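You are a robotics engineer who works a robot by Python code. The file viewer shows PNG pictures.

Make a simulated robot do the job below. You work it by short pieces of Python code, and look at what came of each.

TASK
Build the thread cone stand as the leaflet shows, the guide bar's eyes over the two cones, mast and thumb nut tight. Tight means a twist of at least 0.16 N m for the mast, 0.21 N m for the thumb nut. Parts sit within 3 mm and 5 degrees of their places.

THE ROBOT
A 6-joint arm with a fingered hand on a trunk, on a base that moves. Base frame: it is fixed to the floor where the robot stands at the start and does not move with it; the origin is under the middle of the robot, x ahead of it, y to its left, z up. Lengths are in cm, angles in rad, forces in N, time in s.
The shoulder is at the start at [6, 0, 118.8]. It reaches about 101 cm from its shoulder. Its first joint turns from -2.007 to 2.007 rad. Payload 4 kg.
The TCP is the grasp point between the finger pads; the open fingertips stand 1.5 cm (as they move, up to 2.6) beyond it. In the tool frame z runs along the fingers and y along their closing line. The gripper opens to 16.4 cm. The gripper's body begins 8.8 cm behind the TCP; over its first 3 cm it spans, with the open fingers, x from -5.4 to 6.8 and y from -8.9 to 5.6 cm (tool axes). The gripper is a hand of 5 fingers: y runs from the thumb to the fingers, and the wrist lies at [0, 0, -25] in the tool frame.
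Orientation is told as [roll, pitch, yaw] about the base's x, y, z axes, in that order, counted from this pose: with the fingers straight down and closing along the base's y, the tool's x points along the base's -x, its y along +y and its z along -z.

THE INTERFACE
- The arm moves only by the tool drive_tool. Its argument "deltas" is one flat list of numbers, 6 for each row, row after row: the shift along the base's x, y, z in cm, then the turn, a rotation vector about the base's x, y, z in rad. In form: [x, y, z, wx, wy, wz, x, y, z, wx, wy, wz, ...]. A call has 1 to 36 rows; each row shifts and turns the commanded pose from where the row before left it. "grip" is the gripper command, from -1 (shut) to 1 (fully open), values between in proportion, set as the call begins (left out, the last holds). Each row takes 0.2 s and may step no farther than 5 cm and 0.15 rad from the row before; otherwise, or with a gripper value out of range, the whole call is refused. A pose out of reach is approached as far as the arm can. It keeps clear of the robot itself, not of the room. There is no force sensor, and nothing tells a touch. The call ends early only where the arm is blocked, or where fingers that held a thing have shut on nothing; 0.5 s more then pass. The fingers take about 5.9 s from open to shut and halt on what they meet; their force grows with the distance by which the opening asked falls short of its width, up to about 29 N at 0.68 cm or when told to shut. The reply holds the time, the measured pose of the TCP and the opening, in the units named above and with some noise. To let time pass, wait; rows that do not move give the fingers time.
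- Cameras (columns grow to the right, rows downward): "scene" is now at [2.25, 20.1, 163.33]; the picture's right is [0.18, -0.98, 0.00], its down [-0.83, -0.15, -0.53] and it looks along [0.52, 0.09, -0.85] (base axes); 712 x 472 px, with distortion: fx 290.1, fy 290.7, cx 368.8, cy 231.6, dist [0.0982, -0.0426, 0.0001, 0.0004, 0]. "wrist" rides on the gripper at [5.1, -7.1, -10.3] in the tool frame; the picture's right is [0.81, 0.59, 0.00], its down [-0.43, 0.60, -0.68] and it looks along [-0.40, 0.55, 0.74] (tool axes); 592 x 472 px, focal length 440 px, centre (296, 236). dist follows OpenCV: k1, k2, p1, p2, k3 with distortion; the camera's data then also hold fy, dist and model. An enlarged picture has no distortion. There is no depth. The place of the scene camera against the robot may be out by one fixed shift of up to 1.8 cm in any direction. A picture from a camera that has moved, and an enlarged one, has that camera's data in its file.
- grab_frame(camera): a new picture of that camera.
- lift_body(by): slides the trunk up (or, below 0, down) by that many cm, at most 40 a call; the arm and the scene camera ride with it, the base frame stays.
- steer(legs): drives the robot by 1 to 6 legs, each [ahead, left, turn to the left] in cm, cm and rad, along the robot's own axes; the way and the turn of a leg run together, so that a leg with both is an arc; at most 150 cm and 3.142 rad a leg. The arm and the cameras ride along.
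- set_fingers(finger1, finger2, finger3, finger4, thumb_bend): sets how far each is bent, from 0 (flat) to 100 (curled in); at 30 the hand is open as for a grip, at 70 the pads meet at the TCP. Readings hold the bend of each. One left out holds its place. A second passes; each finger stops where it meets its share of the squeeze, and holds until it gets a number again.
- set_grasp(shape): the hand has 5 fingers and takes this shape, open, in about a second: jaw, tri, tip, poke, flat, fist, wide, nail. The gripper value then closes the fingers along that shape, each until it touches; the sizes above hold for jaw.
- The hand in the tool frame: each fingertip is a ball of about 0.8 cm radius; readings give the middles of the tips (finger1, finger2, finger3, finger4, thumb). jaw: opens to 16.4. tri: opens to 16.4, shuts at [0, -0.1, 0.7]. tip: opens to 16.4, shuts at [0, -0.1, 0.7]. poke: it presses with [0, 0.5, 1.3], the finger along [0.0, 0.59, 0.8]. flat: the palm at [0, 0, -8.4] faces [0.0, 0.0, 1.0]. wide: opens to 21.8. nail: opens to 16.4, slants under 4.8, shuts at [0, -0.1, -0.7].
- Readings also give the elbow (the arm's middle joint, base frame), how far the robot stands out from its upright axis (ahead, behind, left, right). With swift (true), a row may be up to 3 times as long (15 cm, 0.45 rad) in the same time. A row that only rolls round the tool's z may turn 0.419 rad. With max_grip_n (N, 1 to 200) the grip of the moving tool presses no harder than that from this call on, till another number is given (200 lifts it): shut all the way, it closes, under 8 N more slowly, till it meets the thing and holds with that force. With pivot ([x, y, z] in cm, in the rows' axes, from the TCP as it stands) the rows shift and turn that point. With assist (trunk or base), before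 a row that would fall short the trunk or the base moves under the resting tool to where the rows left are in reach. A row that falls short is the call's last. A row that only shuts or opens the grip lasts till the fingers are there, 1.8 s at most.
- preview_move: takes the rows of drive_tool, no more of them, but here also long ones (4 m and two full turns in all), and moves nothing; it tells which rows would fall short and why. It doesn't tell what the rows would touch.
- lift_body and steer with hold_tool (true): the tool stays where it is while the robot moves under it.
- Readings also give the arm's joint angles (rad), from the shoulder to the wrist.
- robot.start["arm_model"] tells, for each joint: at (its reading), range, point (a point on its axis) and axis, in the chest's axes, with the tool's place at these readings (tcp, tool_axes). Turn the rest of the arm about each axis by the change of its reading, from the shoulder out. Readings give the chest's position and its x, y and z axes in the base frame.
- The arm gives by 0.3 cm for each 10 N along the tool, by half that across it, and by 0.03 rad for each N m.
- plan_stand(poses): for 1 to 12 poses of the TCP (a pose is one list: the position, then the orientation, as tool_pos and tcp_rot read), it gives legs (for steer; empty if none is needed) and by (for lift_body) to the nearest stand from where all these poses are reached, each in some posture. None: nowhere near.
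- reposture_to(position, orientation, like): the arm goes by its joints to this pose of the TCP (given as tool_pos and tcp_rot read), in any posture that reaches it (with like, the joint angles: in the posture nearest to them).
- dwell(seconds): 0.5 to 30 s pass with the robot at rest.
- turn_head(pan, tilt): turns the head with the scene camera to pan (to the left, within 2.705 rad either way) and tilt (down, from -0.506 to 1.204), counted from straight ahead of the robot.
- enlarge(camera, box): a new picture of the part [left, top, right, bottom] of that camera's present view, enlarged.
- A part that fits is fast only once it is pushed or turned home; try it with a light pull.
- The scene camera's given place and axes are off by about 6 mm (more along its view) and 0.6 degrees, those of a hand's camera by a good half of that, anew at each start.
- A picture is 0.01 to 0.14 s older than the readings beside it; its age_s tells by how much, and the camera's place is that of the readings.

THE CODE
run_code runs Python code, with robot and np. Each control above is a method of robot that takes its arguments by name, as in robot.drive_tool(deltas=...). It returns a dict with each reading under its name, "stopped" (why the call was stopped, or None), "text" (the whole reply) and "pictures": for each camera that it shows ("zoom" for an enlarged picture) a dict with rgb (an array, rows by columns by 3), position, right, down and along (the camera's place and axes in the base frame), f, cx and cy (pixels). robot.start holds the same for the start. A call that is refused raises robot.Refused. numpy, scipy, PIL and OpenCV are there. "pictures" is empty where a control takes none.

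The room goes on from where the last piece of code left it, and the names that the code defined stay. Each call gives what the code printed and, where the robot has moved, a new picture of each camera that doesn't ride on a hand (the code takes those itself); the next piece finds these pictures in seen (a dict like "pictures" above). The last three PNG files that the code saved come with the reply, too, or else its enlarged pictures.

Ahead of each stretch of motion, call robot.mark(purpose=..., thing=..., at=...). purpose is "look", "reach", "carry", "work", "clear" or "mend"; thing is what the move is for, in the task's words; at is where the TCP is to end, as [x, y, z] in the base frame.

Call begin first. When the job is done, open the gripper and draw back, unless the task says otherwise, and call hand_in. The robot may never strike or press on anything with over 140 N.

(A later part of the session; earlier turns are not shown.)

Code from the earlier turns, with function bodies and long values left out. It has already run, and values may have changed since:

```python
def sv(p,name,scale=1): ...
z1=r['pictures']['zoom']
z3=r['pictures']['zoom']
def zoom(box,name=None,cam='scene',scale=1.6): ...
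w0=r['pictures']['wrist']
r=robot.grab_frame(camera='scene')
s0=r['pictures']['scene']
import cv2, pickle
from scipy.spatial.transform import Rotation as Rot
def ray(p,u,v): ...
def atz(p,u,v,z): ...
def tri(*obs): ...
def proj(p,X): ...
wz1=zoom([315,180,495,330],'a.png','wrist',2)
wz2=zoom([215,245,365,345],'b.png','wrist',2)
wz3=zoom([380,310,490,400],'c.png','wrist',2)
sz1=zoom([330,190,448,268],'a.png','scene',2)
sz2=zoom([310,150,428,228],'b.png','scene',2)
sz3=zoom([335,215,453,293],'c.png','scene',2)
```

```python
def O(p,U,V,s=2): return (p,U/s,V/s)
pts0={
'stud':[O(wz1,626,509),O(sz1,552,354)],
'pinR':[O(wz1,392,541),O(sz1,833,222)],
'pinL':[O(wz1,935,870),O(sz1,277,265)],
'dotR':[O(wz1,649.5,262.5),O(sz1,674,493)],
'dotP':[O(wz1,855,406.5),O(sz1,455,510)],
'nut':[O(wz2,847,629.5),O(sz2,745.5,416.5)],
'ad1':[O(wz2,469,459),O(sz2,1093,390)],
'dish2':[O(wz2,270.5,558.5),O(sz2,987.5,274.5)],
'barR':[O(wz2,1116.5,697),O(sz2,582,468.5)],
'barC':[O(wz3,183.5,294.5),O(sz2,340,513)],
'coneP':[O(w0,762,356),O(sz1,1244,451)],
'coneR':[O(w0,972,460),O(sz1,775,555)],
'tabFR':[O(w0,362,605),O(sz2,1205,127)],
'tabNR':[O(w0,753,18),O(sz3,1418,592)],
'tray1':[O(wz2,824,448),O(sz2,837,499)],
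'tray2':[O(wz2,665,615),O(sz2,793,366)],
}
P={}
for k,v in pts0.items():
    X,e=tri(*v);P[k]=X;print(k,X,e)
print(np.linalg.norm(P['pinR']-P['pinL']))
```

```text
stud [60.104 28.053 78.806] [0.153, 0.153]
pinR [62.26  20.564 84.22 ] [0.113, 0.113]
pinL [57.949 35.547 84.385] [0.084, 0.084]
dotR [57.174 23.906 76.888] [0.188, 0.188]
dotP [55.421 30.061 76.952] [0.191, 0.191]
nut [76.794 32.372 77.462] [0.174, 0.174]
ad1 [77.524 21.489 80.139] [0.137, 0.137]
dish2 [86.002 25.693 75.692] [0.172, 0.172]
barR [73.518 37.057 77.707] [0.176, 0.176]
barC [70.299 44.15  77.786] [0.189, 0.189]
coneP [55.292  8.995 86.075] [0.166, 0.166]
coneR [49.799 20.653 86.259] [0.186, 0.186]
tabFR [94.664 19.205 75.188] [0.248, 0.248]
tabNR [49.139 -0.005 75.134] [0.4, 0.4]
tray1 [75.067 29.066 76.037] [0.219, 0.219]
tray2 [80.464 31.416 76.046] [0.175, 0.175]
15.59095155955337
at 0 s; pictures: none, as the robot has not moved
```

```python
ZT=75.3
for n,(u,v) in dict(tabNL=(370,641),tabFL=(398,387),leafBL=(390,594),leafBR=(666,541)).items(): print(n,atz(s0,u/2,v/2,ZT))
print('dish1',atz(sz3,283/2,592/2,75.7))
for z in (85,90,95,100,105):
    print(z,'leafTL',atz(z1,38/1.6,192/1.6,z),'leafTR',atz(z1,972/1.6,47/1.6,z),'masttop',atz(z3,108/1.6,218/1.6,z))
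print('ad2',atz(z3,552/1.6,397/1.6,80.15))
# leaflet as rectangle
from scipy.optimize import least_squares
C=[(38,192),(972,47),(1074,559),(293,708)]
Rs=[ray(z1,u/1.6,v/1.6) for u,v in C]
def f(t):
    X=[o+d*tt for (o,d),tt in zip(Rs,t)]
    return np.r_[X[0]+X[2]-X[1]-X[3],(X[2][2]+X[3][2])/2-76]
s=least_squares(f,[100]*4);LEAF=np.array([o+d*tt for (o,d),tt in zip(Rs,s.x)]);print(LEAF,s.fun)
print(np.linalg.norm(LEAF[0]-LEAF[1]),np.linalg.norm(LEAF[1]-LEAF[2]))
for n,(u,v) in dict(wall1=(900,472),wall2=(1030,443),wall3=(20,640),wall4=(340,590),legNR=(828,645),legNL=(540,712)).items(): print(n,atz(s0,u/2,v/2,0))
print(robot.start['text'])
```

```text
tabNL [17.179 77.299 75.3  ]
tabFL [62.162 96.357 75.3  ]
leafBL [24.18  78.043 75.3  ]
leafBR [39.86  38.862 75.3  ]
dish1 [43.61  31.082 75.7  ]
85 leafTL [ 47.357 100.722  85.   ] leafTR [67.433 51.241 85.   ] masttop [ 68.927 101.322  85.   ]
90 leafTL [44.478 95.576 90.   ] leafTR [63.272 49.253 90.   ] masttop [64.671 96.137 90.   ]
95 leafTL [41.599 90.43  95.   ] leafTR [59.111 47.265 95.   ] masttop [60.414 90.953 95.   ]
100 leafTL [ 38.719  85.283 100.   ] leafTR [ 54.95   45.278 100.   ] masttop [ 56.158  85.768 100.   ]
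105 leafTL [ 35.84   80.137 105.   ] leafTR [ 50.79  43.29 105.  ] masttop [ 51.902  80.584 105.   ]
ad2 [64.946 76.157 80.15 ]
[[ 37.491  83.087 102.134]
 [ 53.29   44.484 101.995]
 [ 39.546  38.89   75.931]
 [ 23.746  77.493  76.069]] [ 0.  0.  0. -0.]
41.71087887293541 29.99283176556263
wall1 [109.693 -14.543   0.   ]
wall2 [128.715 -56.      0.   ]
wall3 [ 14.457 217.459   0.   ]
wall4 [ 41.81  141.674   0.   ]
legNR [49.885  3.349  0.   ]
legNL [20.262 74.934  0.   ]
clock: 0.0
tool_pos: [52.81, -7.27, 108.64]
tcp_rot: [0.001, 0.002, 0.0]
grip_width: 16.41
shape: jaw
bend: [30.0, 30.0, 30.0, 30.0, 30.0]
fingertips: [[8.51, -2.82, 0.72], [5.27, 7.32, 0.7], [-5.32, 7.27, 0.77], [-8.52, -2.75, 0.72], [-0.02, -9.06, 0.72]]
joint angles: [0.155, 0.215, 0.0, 1.93, 0.0, 0.997, -1.726]
elbow: [17.0, -1.62, 152.47]
trunk travel left (down, up): [-71.6, 27.4]
robot x, y, heading: [-0.21, 0.31, -0.006]
stands out: [62.6, 30.8, 30.8, 30.8]
chest position: [0.21, 0.12, 118.99]
chest axes: [[1.0, 0.0, -0.0012], [0.0, 1.0, -0.0006], [0.0012, 0.0006, 1.0]]
head pan, tilt: [0.178, 1.007]
at 0 s; pictures: none, as the robot has not moved
```

```python
for i in range(4):
    r=robot.grab_frame(camera='wrist');p=r['pictures']['wrist'];print(p['position'],p['right'],p['along'],list(r.keys()))
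print(r['text'])
TH=np.radians(22.9);A=np.array([np.cos(TH),np.sin(TH),0]);B=np.array([-np.sin(TH),np.cos(TH),0])
def ab(X): X=np.array(X);return np.array([X@A,X@B,X[2]])
def xy(a,b,z): return a*A+b*B+np.array([0,0,z])
for k in P: print(k,ab(P[k]))
for z in (95,100,105,110): print(z,atz(s0,745/2,657/2,z),atz(s0,1030/2,715/2,z))
poses=[[56,86,97,0,0,0],[65,76,79,0,0,0],[86,25.7,77,0,0,0],[60,28,100,0,0,0],[43.6,31,77,0,0,0],[55.3,9,84,0,0,0]]
print(robot.plan_stand(poses=poses)['text'])
print(robot.plan_stand(poses=[poses[0],poses[1],poses[3]])['text'])
print(robot.plan_stand(poses=[poses[0],poses[3]])['text'])
zoom([300,300,560,472],'a.png')
zoom([165,145,255,205],'b.png',scale=2)
```

```text
[ 47.88 -14.38 118.97] [-0.81   0.587  0.002] [ 0.396  0.548 -0.737] ['stopped', 'text', 'taken', 'pictures']
[ 47.88 -14.38 118.97] [-0.81   0.587  0.002] [ 0.396  0.548 -0.737] ['stopped', 'text', 'taken', 'pictures']
[ 47.88 -14.38 118.97] [-0.81   0.587  0.002] [ 0.396  0.548 -0.737] ['stopped', 'text', 'taken', 'pictures']
[ 47.88 -14.38 118.97] [-0.81   0.587  0.002] [ 0.396  0.548 -0.737] ['stopped', 'text', 'taken', 'pictures']
taken
stud [66.283  2.454 78.806]
pinR [65.355 -5.283 84.22 ]
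pinL [67.214 10.196 84.385]
dotR [61.97  -0.226 76.888]
dotP [62.75   6.126 76.952]
nut [83.338 -0.061 77.462]
ad1 [ 79.776 -10.371  80.139]
dish2 [89.221 -9.798 75.692]
barR [82.143  5.529 77.707]
barC [81.938 13.316 77.786]
coneP [ 54.435 -13.229  86.075]
coneR [53.911 -0.353 86.259]
tabFR [ 94.676 -19.145  75.188]
tabNR [ 45.264 -19.126  75.134]
tray1 [80.461 -2.435 76.037]
tray2 [86.346 -2.371 76.046]
95 [19.125 22.266 95.   ] [19.043 -8.546 95.   ]
100 [ 17.89   22.108 100.   ] [ 17.814  -6.45  100.   ]
105 [ 16.655  21.949 105.   ] [ 16.585  -4.354 105.   ]
110 [ 15.42   21.791 110.   ] [ 15.356  -2.257 110.   ]
legs: [[22.5, 37.5, 0.0]]
by: 10.0
legs: [[15.0, 37.5, 0.0]]
by: 0.0
legs: [[15.0, 37.5, 0.0]]
by: 0.0
at 0 s; pictures: scene, a.png, b.png
```

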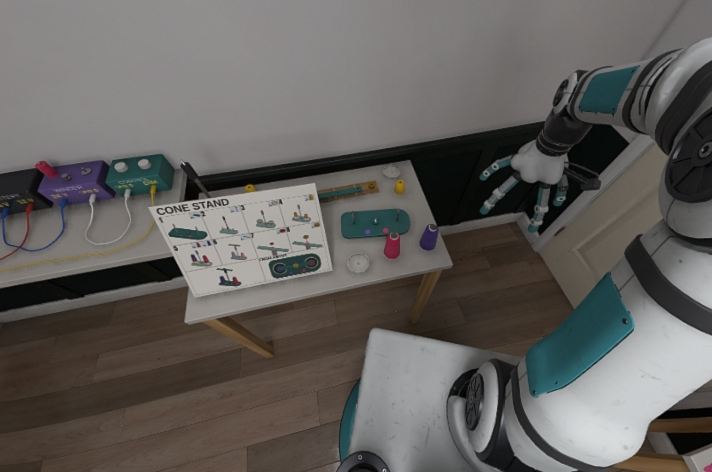

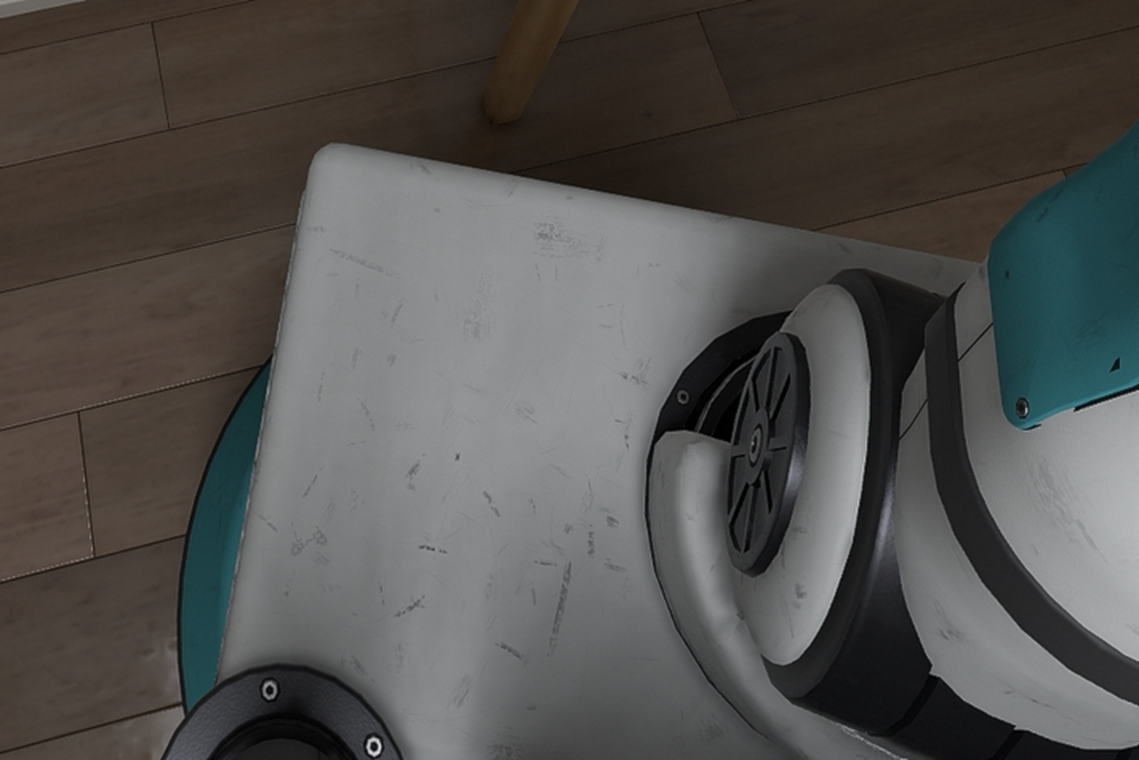

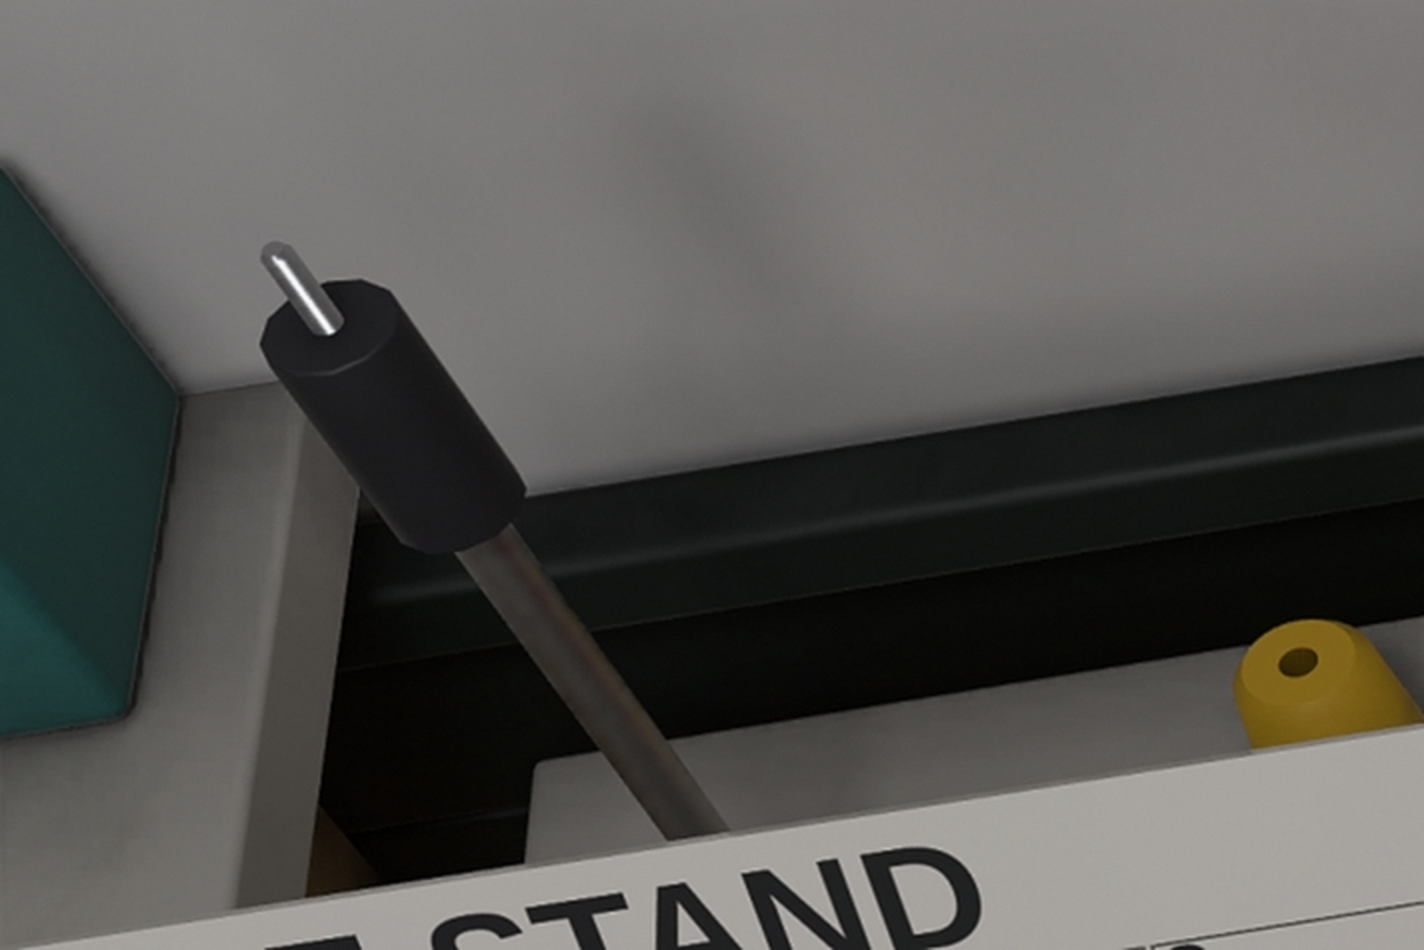

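```python
AM=robot.start['arm_model']
def fk(q):
    R=np.eye(3);t=np.zeros(3);pts=[]
    for i in range(7):
        ax=np.array(AM['axis'][i]);pt=np.array(AM['point'][i])
        pts.append(R@pt+t)
        if np.linalg.norm(ax)<.5: continue
        Ri=Rot.from_rotvec(ax/np.linalg.norm(ax)*(q[i]-AM['at'][i])).as_matrix()
        t=R@(pt-Ri@pt)+t;R=R@Ri
    return R@np.array(AM['tcp'])+t,R@np.array(AM['tool_axes']).T,np.array(pts)
def ik2(r,dz):
    def f(x):
        p,R,_=fk([0,x[0],0,x[1],0,np.pi-x[0]-x[1],0]);return [p[0]-5.86-r,p[2]-dz]
    s=least_squares(f,[0.5,1.5]);q=[0,s.x[0],0,s.x[1],0,np.pi-s.x.sum(),0]
    return np.array([s.x[0],s.x[1],np.pi-s.x.sum(),np.abs(s.fun).max()]),fk(q)[2]
T=dict(mast=(85,57,96),mastup=(85,57,109),ad2=(89.5,44.7,79),ad2up=(89.5,44.7,90),dish2=(89.2,-9.8,77),stud=(66.3,2.4,98),studup=(66.3,2.4,110),dish1=(52.3,11.7,77),dish1up=(54,11.7,90),coneR=(54,-.4,84),coneRup=(54,-.4,97),bar=(82,13,108))
for a0,b0,up in [(19,22,15),(19,22,22),(21,22,20)]:
    print(a0,b0,up)
    for k,(a,b,z) in T.items():
        r=np.hypot(a-a0-6,b-b0);q,pp=ik2(r,z-118.8-up);print('  ',k,round(r,1),q,'elbow r,z',(pp[3]+[-6,0,118.8+up])[[0,2]])
for z in (10,20,30,40): print(z,atz(s0,678/2,880/2,z),atz(s0,718/2,760/2,z))
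```

```text
19 22 15
   mast 69.5 [1.234 0.972 0.935 0.   ] elbow r,z [ 34.442 141.842]
   mastup 69.5 [1.006 1.052 1.083 0.   ] elbow r,z [ 31.739 149.451]
   ad2 68.4 [1.659 0.608 0.875 0.   ] elbow r,z [ 34.67  126.894]
   ad2up 68.4 [1.332 0.952 0.858 0.   ] elbow r,z [ 35.056 138.449]
   dish2 71.6 [1.88  0.206 1.055 2.074] elbow r,z [ 32.295 119.419]
   stud 45.7 [0.7   2.024 0.418 0.   ] elbow r,z [ 25.546 158.34 ]
   studup 45.7 [0.417 2.065 0.659 0.   ] elbow r,z [ 17.681 164.539]
   dish1 29.2 [ 1.222  2.148 -0.229  0.   ] elbow r,z [ 34.345 142.253]
   dish1up 30.8 [ 0.805  2.369 -0.032  0.   ] elbow r,z [ 27.967 155.52 ]
   coneR 36.6 [1.01  2.113 0.018 0.   ] elbow r,z [ 31.796 149.335]
   coneRup 36.6 [0.615 2.295 0.231 0.   ] elbow r,z [ 23.371 160.434]
   bar 57.7 [0.706 1.631 0.805 0.   ] elbow r,z [ 25.687 158.19 ]
19 22 22
   mast 69.5 [1.396 0.85  0.896 0.   ] elbow r,z [ 35.279 143.181]
   mastup 69.5 [1.119 1.03  0.993 0.   ] elbow r,z [ 33.288 152.779]
   ad2 68.4 [1.956 0.206 0.979 1.356] elbow r,z [ 31.106 123.997]
   ad2up 68.4 [1.52  0.774 0.848 0.   ] elbow r,z [ 35.297 138.786]
   dish2 71.6 [1.959 0.206 0.977 4.716] elbow r,z [ 31.062 123.917]
   stud 45.7 [0.881 1.952 0.308 0.   ] elbow r,z [ 29.535 160.317]
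   studup 45.7 [0.577 2.054 0.511 0.   ] elbow r,z [ 22.332 168.317]
   dish1 29.2 [ 1.426  1.969 -0.253  0.   ] elbow r,z [ 35.333 142.109]
   dish1up 30.8 [ 1.034  2.243 -0.135  0.   ] elbow r,z [ 32.153 155.576]
   coneR 36.6 [ 1.214  1.97  -0.043  0.   ] elbow r,z [ 34.272 149.546]
   coneRup 36.6 [0.83  2.211 0.101 0.   ] elbow r,z [ 28.497 161.814]
   bar 57.7 [0.838 1.61  0.693 0.   ] elbow r,z [ 28.677 161.566]
21 22 20
   mast 67.7 [1.287 1.013 0.841 0.   ] elbow r,z [ 34.817 145.001]
   mastup 67.7 [1.029 1.146 0.966 0.   ] elbow r,z [ 32.081 153.732]
   ad2 66.5 [1.766 0.541 0.835 0.   ] elbow r,z [ 33.729 128.217]
   ad2up 66.5 [1.396 0.972 0.773 0.   ] elbow r,z [ 35.279 141.174]
   dish2 69.9 [1.947 0.206 0.988 2.518] elbow r,z [ 31.255 122.276]
   stud 43.9 [0.808 2.034 0.3   0.   ] elbow r,z [ 28.028 160.44 ]
   studup 43.9 [0.497 2.119 0.525 0.   ] elbow r,z [ 20.093 168.006]
   dish1 27.3 [ 1.379  2.061 -0.298  0.   ] elbow r,z [ 35.233 141.792]
   dish1up 28.9 [ 0.972  2.327 -0.158  0.   ] elbow r,z [ 31.187 155.531]
   coneR 35.1 [ 1.154  2.054 -0.067  0.   ] elbow r,z [ 33.69  149.587]
   coneRup 35.1 [0.758 2.283 0.101 0.   ] elbow r,z [ 26.921 161.812]
   bar 55.7 [0.758 1.698 0.685 0.   ] elbow r,z [ 26.933 161.798]
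10 [-6.322 31.211 10.   ] [16.46  27.248 10.   ]
20 [-5.763 30.487 20.   ] [15.534 26.782 20.   ]
30 [-5.204 29.762 30.   ] [14.607 26.315 30.   ]
40 [-4.645 29.037 40.   ] [13.68  25.849 40.   ]
at 0 s; pictures: none, as the robot has not moved
```

```python
robot.mark(purpose='reach',thing='mast',at=[64.4,27.1,114.6])
r=robot.lift_body(by=6);print(r['tool_pos'])
r=robot.steer(legs=[[13.05,25.5,0.15]]);print(r['text'])
w1=robot.grab_frame(camera='wrist')['pictures']['wrist'];sv(w1,'a.png',2)
s1=robot.grab_frame(camera='scene')['pictures']['scene'];sv(s1,'b.png',2)
LAST=r
```

```text
[52.96, -7.22, 114.72]
clock: 3.7
tool_pos: [64.47, 27.06, 114.74]
tcp_rot: [-0.002, 0.004, 0.152]
grip_width: 16.41
shape: jaw
bend: [30.0, 30.0, 30.0, 30.0, 30.0]
fingertips: [[8.51, -2.82, 0.72], [5.27, 7.32, 0.7], [-5.32, 7.27, 0.77], [-8.52, -2.75, 0.72], [-0.02, -9.06, 0.72]]
joint angles: [0.155, 0.216, 0.0, 1.929, -0.002, 0.998, -1.724]
elbow: [28.44, 27.16, 158.29]
trunk travel left (down, up): [-77.6, 21.4]
robot x, y, heading: [10.96, 26.19, 0.15]
stands out: [62.6, 34.2, 30.8, 31.0]
chest position: [11.14, 26.36, 124.83]
chest axes: [[0.9886, 0.1503, -0.0013], [-0.1503, 0.9886, -0.0009], [0.0012, 0.0011, 1.0]]
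head pan, tilt: [0.178, 1.007]
at 4 s; pictures: scene, a.png, b.png
```

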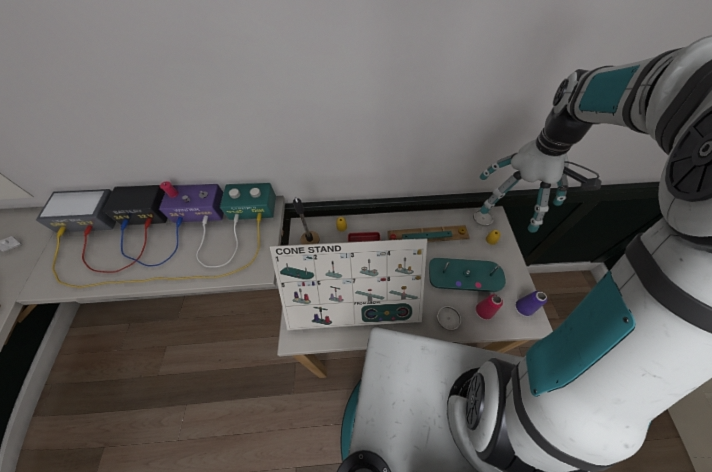

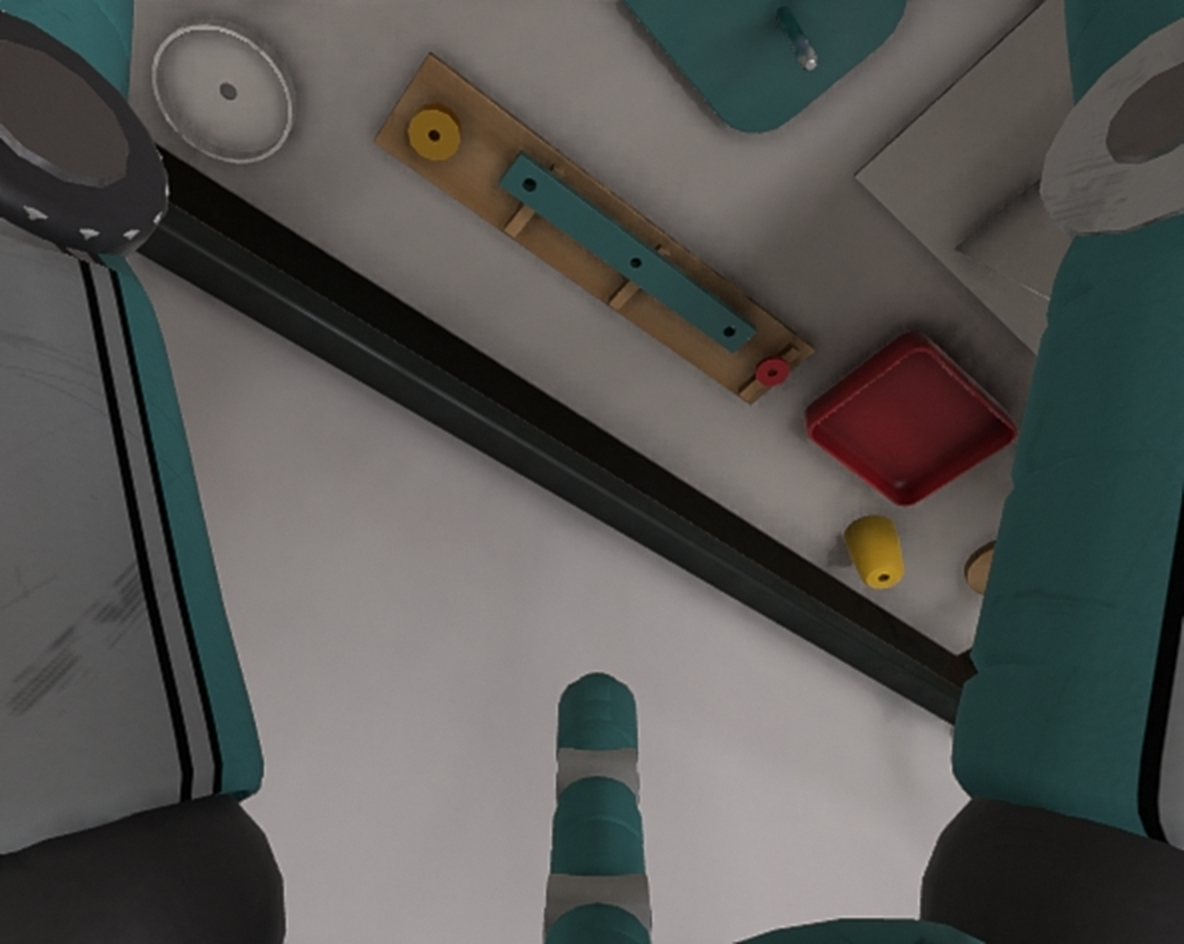

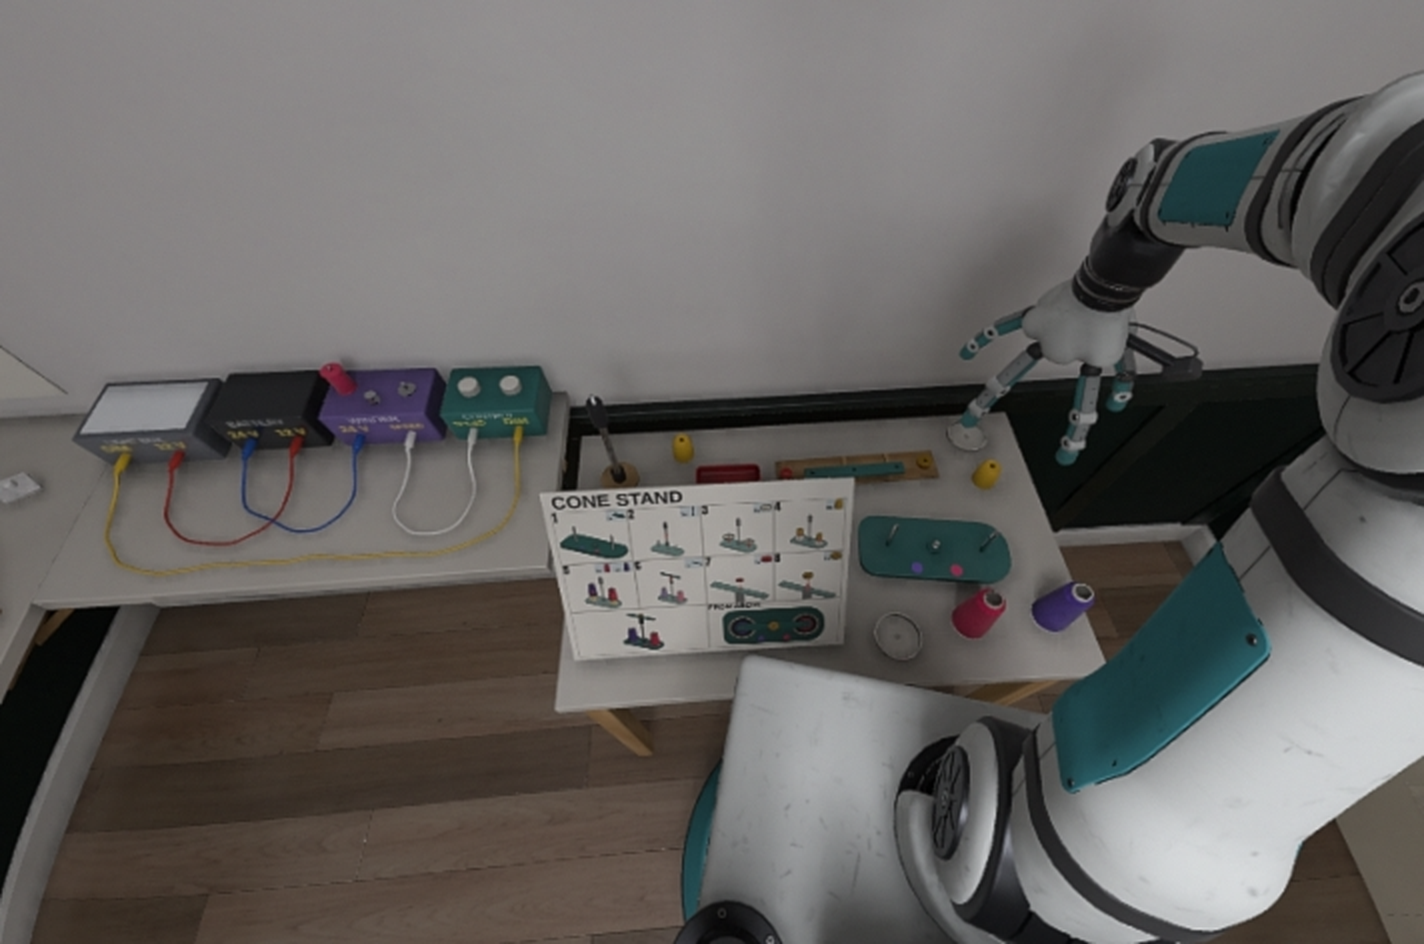

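```python
s1a=zoom([262,185,380,263],'a.png','scene',2)
s1b=zoom([385,195,503,273],'b.png','scene',2)
s1c=zoom([430,252,548,331],'c.png','scene',2)
```

```text
at 4 s; pictures: a.png, b.png, c.png
```

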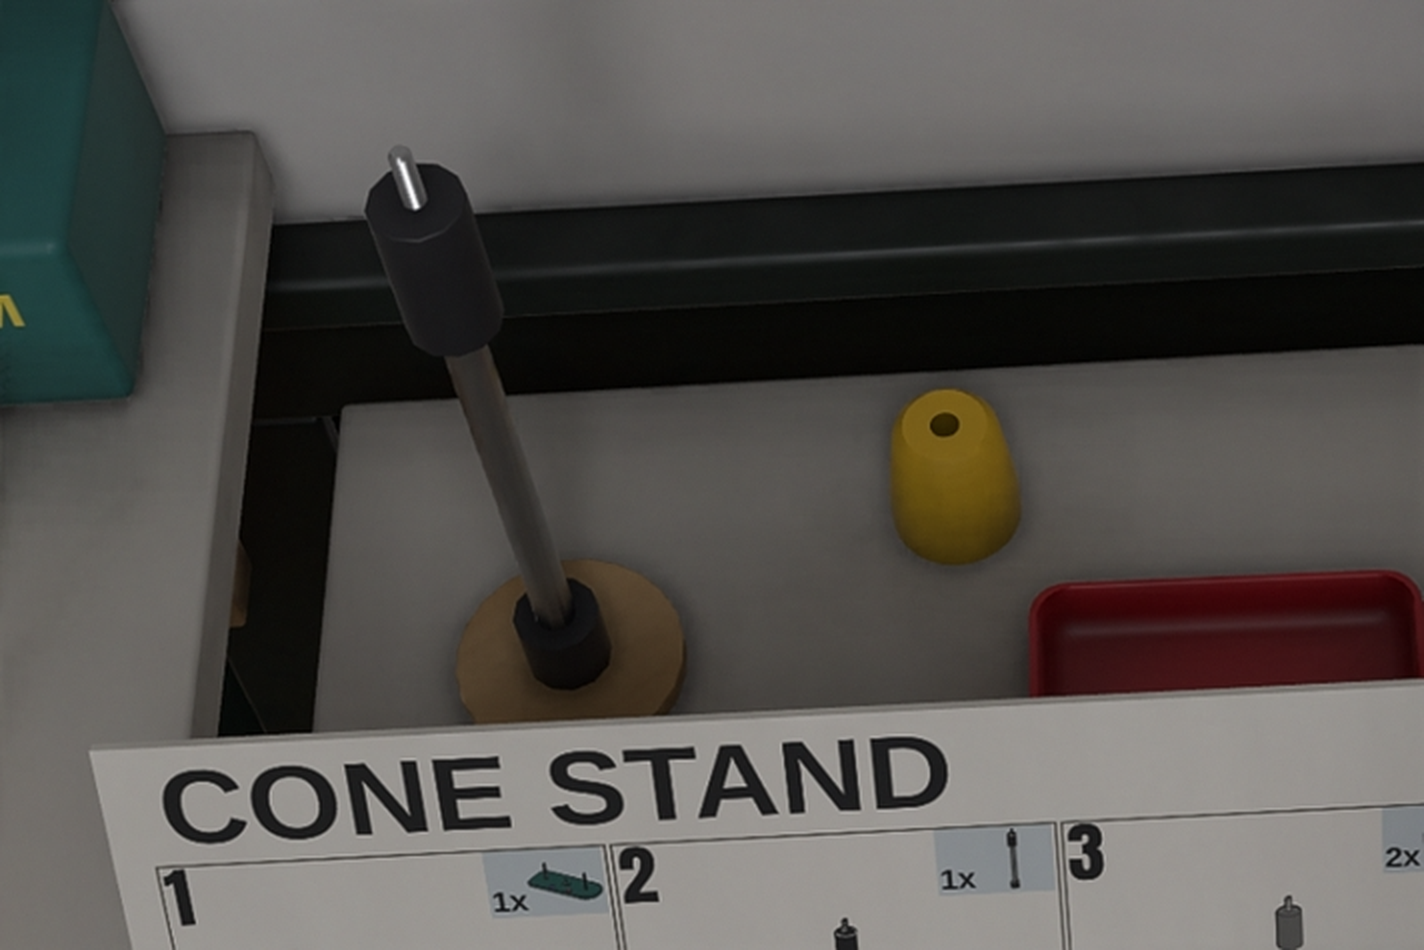

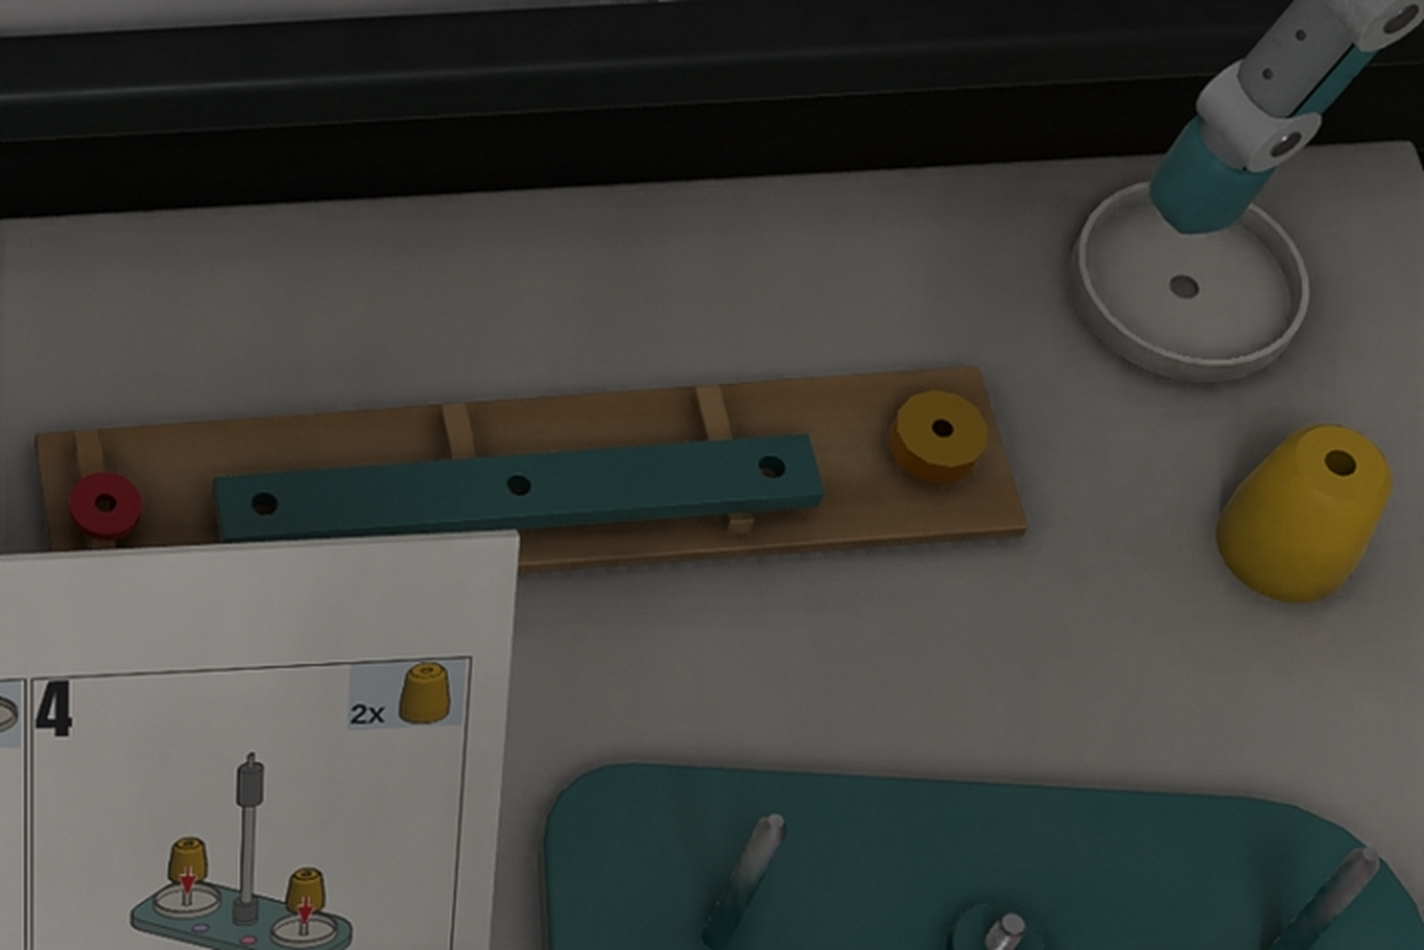

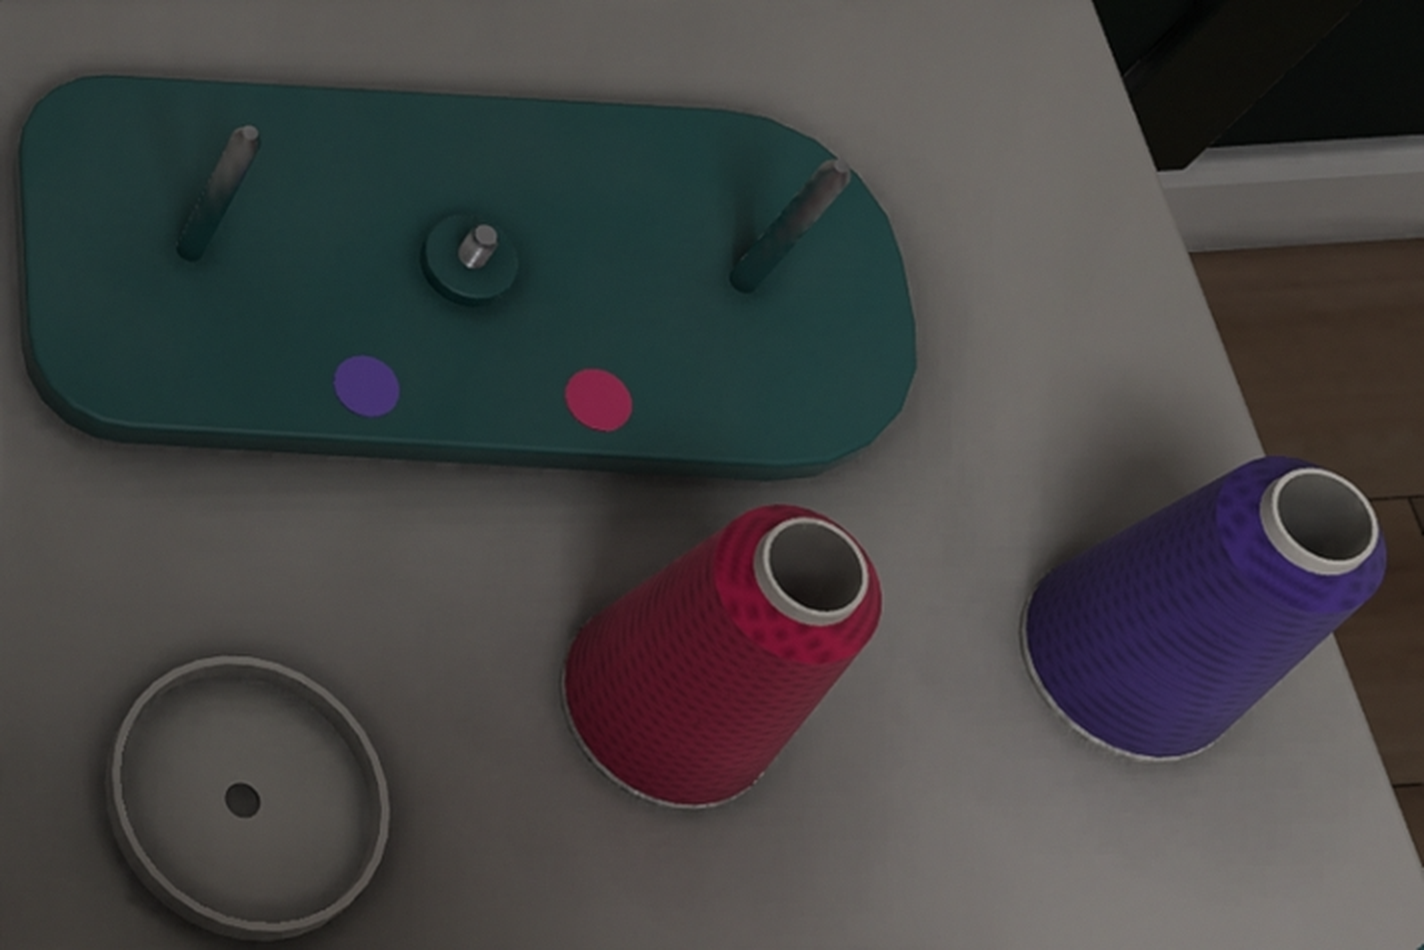

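```python
w1a=zoom([65,0,275,168],'a.png','wrist',2)
w1b=zoom([245,0,495,200],'b.png','wrist',2)
w1c=zoom([350,150,560,318],'c.png','wrist',2)
```

```text
at 4 s; pictures: a.png, b.png, c.png
```

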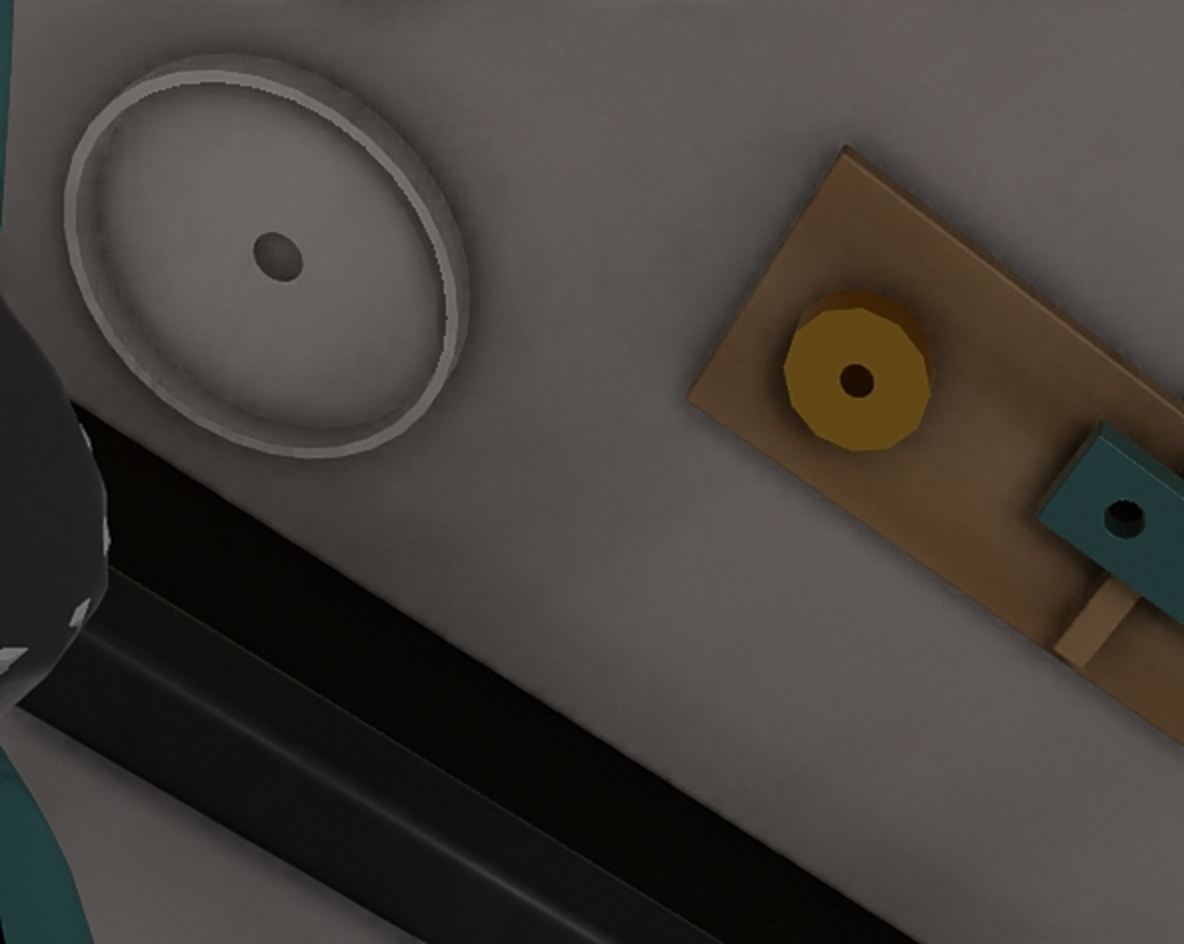

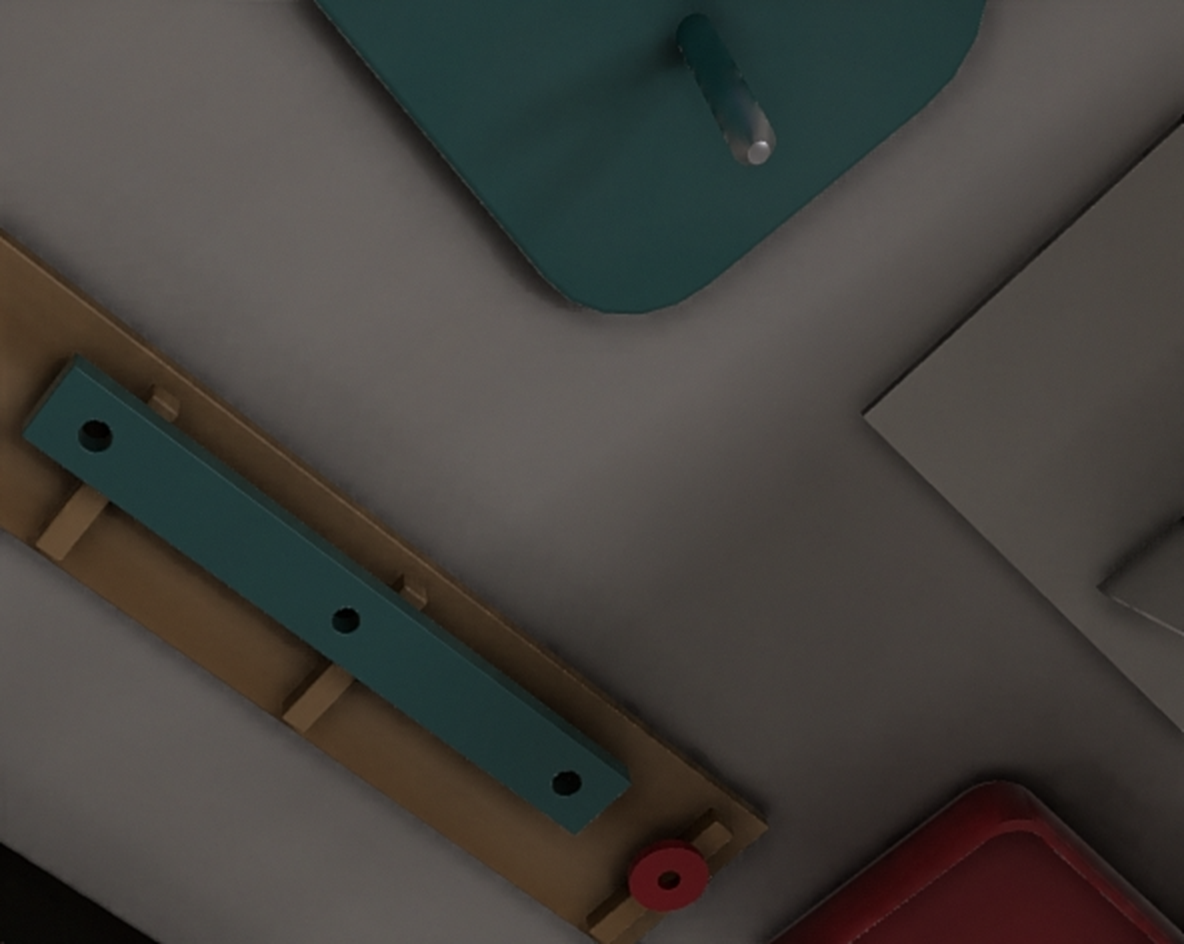

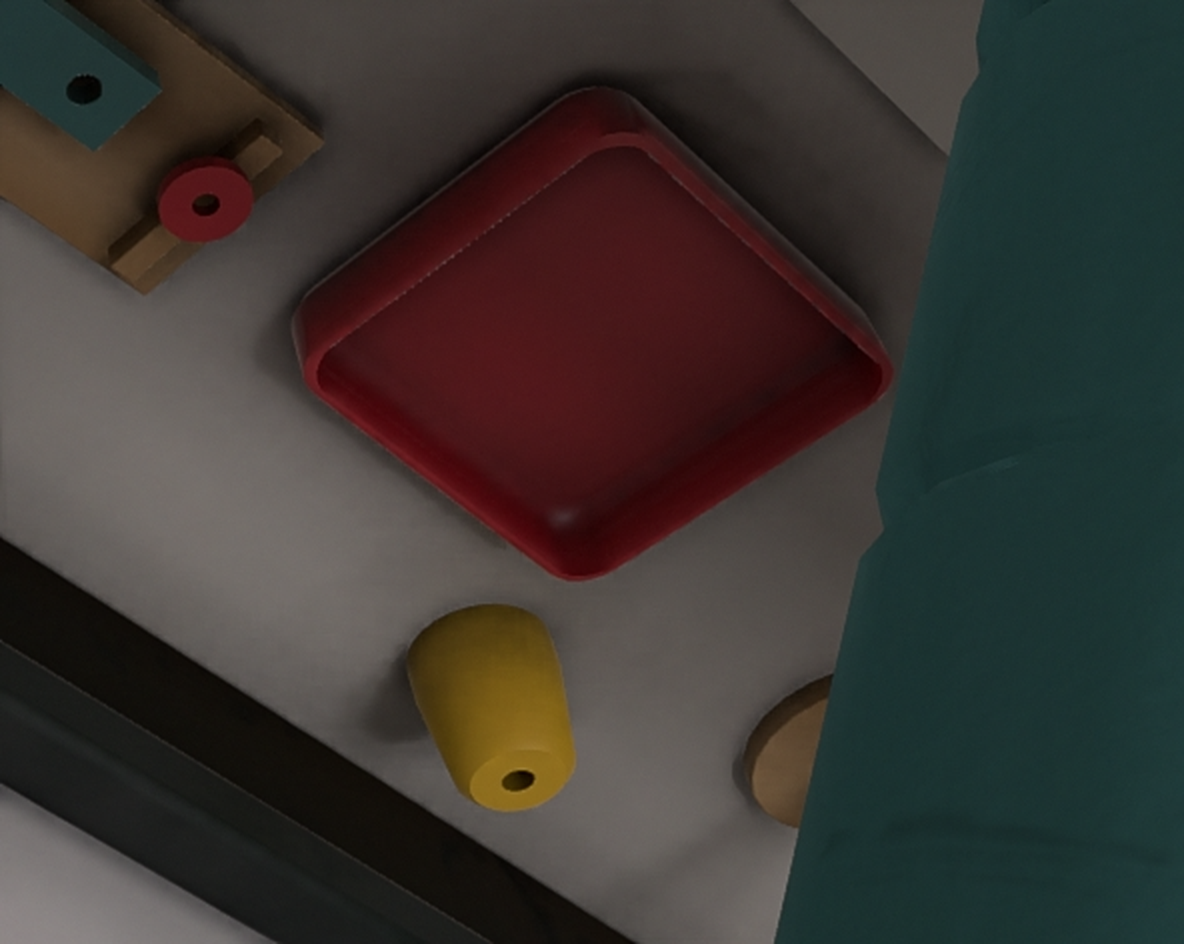

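```python
OBS=[]
def add(view,pic,s=2,sig=1.0,**pts):
    cam='s' if view[0]=='s' else 'w'
    meta={k:pic[k] for k in pic if k!='rgb'}
    for n,(U,V) in pts.items(): OBS.append(dict(n=n,cam=cam,view=view,p=meta,u=U/s,v=V/s,sig=sig/s))
add('w0',wz1,stud=(626,509),pinR=(392,541),pinL=(935,870),dotR=(649.5,262.5),dotP=(855,406.5))
add('w0',wz2,nut=(847,629.5),ad1=(469,459),dish2=(270.5,558.5),barR=(1116.5,697))
add('w0',wz3,barC=(183.5,294.5),barL=(569,436),washer=(755,516))
add('w0',w0,coneP=(762,356),coneR=(972,460))
add('s0',sz1,stud=(552,354),pinR=(833,222),pinL=(277,265),dotR=(674,493),dotP=(455,510),coneP=(1244,451),coneR=(775,555),dish1=(343,894))
add('s0',sz2,nut=(745.5,416.5),ad1=(1093,390),dish2=(987.5,274.5),barR=(582,468.5),barC=(340,513))
add('s0',z3,s=1.6,ad2=(552,397),mtop=(109,219))
add('s1',s1a,ad2=(944.5,424.5),mtop=(399,152))
add('s1',s1b,washer=(105,502),barL=(264,503),barC=(518.5,485),barR=(771.5,466.5),nut=(942.5,428),dish2=(1184,286.5),ad1=(1340.5,462.5))
add('s1',s1c,pinL=(249,133),pinR=(840,166),stud=(485,235),dotP=(367,385.5),dotR=(599,400),coneR=(816,566),coneP=(1325,515),dish1=(242.5,800.5))
add('w1',w1a,dish2=(278,257),nut=(857,381),barR=(1124.5,519))
add('w1',w1b,pinL=(758,153),barC=(345.5,620),barL=(566.5,783))
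add('w1',w1c,washer=(205.5,204.5),ad2=(518,780.5))
CAL={'s':np.zeros(7),'w':np.zeros(7)};VOFF={}
def cor(p,cam,cal=None,vo=None):
    c=CAL[cam] if cal is None else cal
    R=np.array([p['right'],p['down'],p['along']]).T
    U,_,Vt=np.linalg.svd(R);R=U@Vt
    q=dict(p);q['position']=np.array(p['position'])+R@c[:3]
    R=R@Rot.from_rotvec(c[3:6]).as_matrix()
    if vo is not None: q['position']=q['position']+vo[:3];R=Rot.from_rotvec(vo[3:]).as_matrix()@R
    q['right'],q['down'],q['along']=R.T
    q['f']=p['f']*(1+c[6])
    if 'fy' in p:q['fy']=p['fy']*(1+c[6])
    return q
EQZ=[('pinL','pinR'),('dotR','dotP'),('coneP','coneR'),('ad1','ad2'),('dish1','dish2'),('barL','barR'),('barC','barR')]
def BA(vs=(0.02,0.0003),fs=0.001,verbose=True,show=None):
    names=sorted({o['n'] for o in OBS});views=sorted({o['view'] for o in OBS})
    names=[n for n in names if len({o['view'] for o in OBS if o['n']==n})>1]
    for n in names:
        if n not in P: P[n]=tri(*[(o['p'],o['u'],o['v']) for o in OBS if o['n']==n])[0]
    G={}
    for o in OBS:
        if o['n'] in names: G.setdefault(id(o['p']),[]).append(o)
    x0=np.r_[CAL['s'],CAL['w'],np.concatenate([P[n] for n in names]),np.concatenate([VOFF.get(v,np.zeros(6)) for v in views])]
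    N=len(names);ix={n:i for i,n in enumerate(names)};iv={n:i for i,n in enumerate(views)}
    def f(x,rep=False):
        c={'s':x[:7],'w':x[7:14]};X=x[14:14+3*N].reshape(-1,3);V=x[14+3*N:].reshape(-1,6);res=[]
        for g in G.values():
            o=g[0];q=cor(o['p'],o['cam'],c[o['cam']],V[iv[o['view']]])
            e=(proj(q,X[[ix[k['n']] for k in g]])-[[k['u'],k['v']] for k in g])/np.array([[k['sig']] for k in g])
            res.append(e.ravel())
            if rep:
                for k,ee in zip(g,e):
                    if np.abs(ee).max()>2: print('  big',k['view'],k['n'],ee)
        res.append(c['s']/[1.2,1.2,1.3,.01,.01,.01,fs]);res.append(c['w']/[.3,.3,.4,.006,.006,.006,fs])
        res.append((V/([vs[0]]*3+[vs[1]]*3)).ravel())
        res.append([(X[ix[a],2]-X[ix[b],2])/0.01 for a,b in EQZ if a in ix and b in ix])
        return np.concatenate(res)
    s=least_squares(f,x0,x_scale='jac',loss='soft_l1',f_scale=2);x=s.x
    sd=np.sqrt(np.diag(np.linalg.inv(s.jac.T@s.jac)))
    CAL['s']=x[:7];CAL['w']=x[7:14]
    for n in names:P[n]=x[14+3*ix[n]:17+3*ix[n]]
    for v in views:VOFF[v]=x[14+3*N+6*iv[v]:20+3*N+6*iv[v]]
    if verbose:
        f(x,True);print('cost',2*s.cost,'dof',len(s.fun)-len(x))
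        print('s',CAL['s'][:3],CAL['s'][3:]*1e3,'sd',sd[:3],sd[3:7]*1e3);print('w',CAL['w'][:3],CAL['w'][3:]*1e3,'sd',sd[7:10],sd[10:14]*1e3)
        for n in names:
            if show is None or n in show: print(n,P[n],'ab',ab(P[n])[:2],'sd',sd[14+3*ix[n]:17+3*ix[n]])
        for v in views[-8:]: print(v,VOFF[v][:3],VOFF[v][3:]*1e3)
BA(vs=(0.05,0.001))
```

```text
big s0 pinL [-0.889 -2.506]
cost 25.798176350796606 dof 64
s [ 0.865 -0.557 -0.262] [-4.105 -3.078  0.248 -0.012] sd [0.294 0.34  0.395] [2.677 2.001 2.162 0.978]
w [0.052 0.025 0.112] [-4.353 -7.091  1.061  0.031] sd [0.296 0.291 0.385] [2.102 2.535 2.096 0.969]
ad1 [77.589 21.018 80.564] ab [ 79.652 -10.831] sd [0.359 0.358 0.374]
ad2 [64.931 75.602 80.564] ab [89.232 44.377] sd [0.359 0.384 0.374]
barC [70.665 43.756 77.949] ab [82.122 12.81 ] sd [0.351 0.357 0.377]
barL [67.532 50.884 77.947] ab [82.009 20.596] sd [0.349 0.358 0.377]
barR [73.804 36.631 77.948] ab [82.241  5.025] sd [0.355 0.357 0.377]
coneP [55.419  8.543 86.641] ab [ 54.375 -13.695] sd [0.322 0.329 0.366]
coneR [50.083 20.171 86.641] ab [53.985 -0.908] sd [0.312 0.321 0.366]
dish1 [43.636 30.542 76.077] ab [52.081 11.155] sd [0.305 0.319 0.381]
dish2 [86.103 25.232 76.076] ab [ 89.135 -10.262] sd [0.379 0.373 0.381]
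dotP [55.752 29.631 77.212] ab [62.888  5.602] sd [0.326 0.332 0.373]
dotR [57.438 23.47  77.212] ab [62.044 -0.73 ] sd [0.328 0.332 0.373]
mtop [ 55.826  84.664 100.884] ab [84.37  56.268] sd [0.352 0.387 0.413]
nut [77.007 31.924 77.765] ab [83.36  -0.557] sd [0.359 0.36  0.378]
pinL [58.297 35.115 84.604] ab [67.366  9.663] sd [0.324 0.334 0.367]
pinR [62.429 20.101 84.603] ab [65.33  -5.776] sd [0.33  0.337 0.367]
stud [60.379 27.608 79.105] ab [66.363  1.938] sd [0.331 0.336 0.372]
washer [66.243 55.484 77.563] ab [82.612 25.334] sd [0.35  0.361 0.379]
s0 [0.01  0.004 0.013] [0.244 0.027 0.16 ]
s1 [-0.008 -0.007 -0.013] [-0.224 -0.016 -0.146]
w0 [-0.003 -0.008 -0.013] [-0.974 -0.254 -0.469]
w1 [0.001 0.011 0.012] [0.981 0.237 0.323]
at 4 s; pictures: none, as the robot has not moved
```

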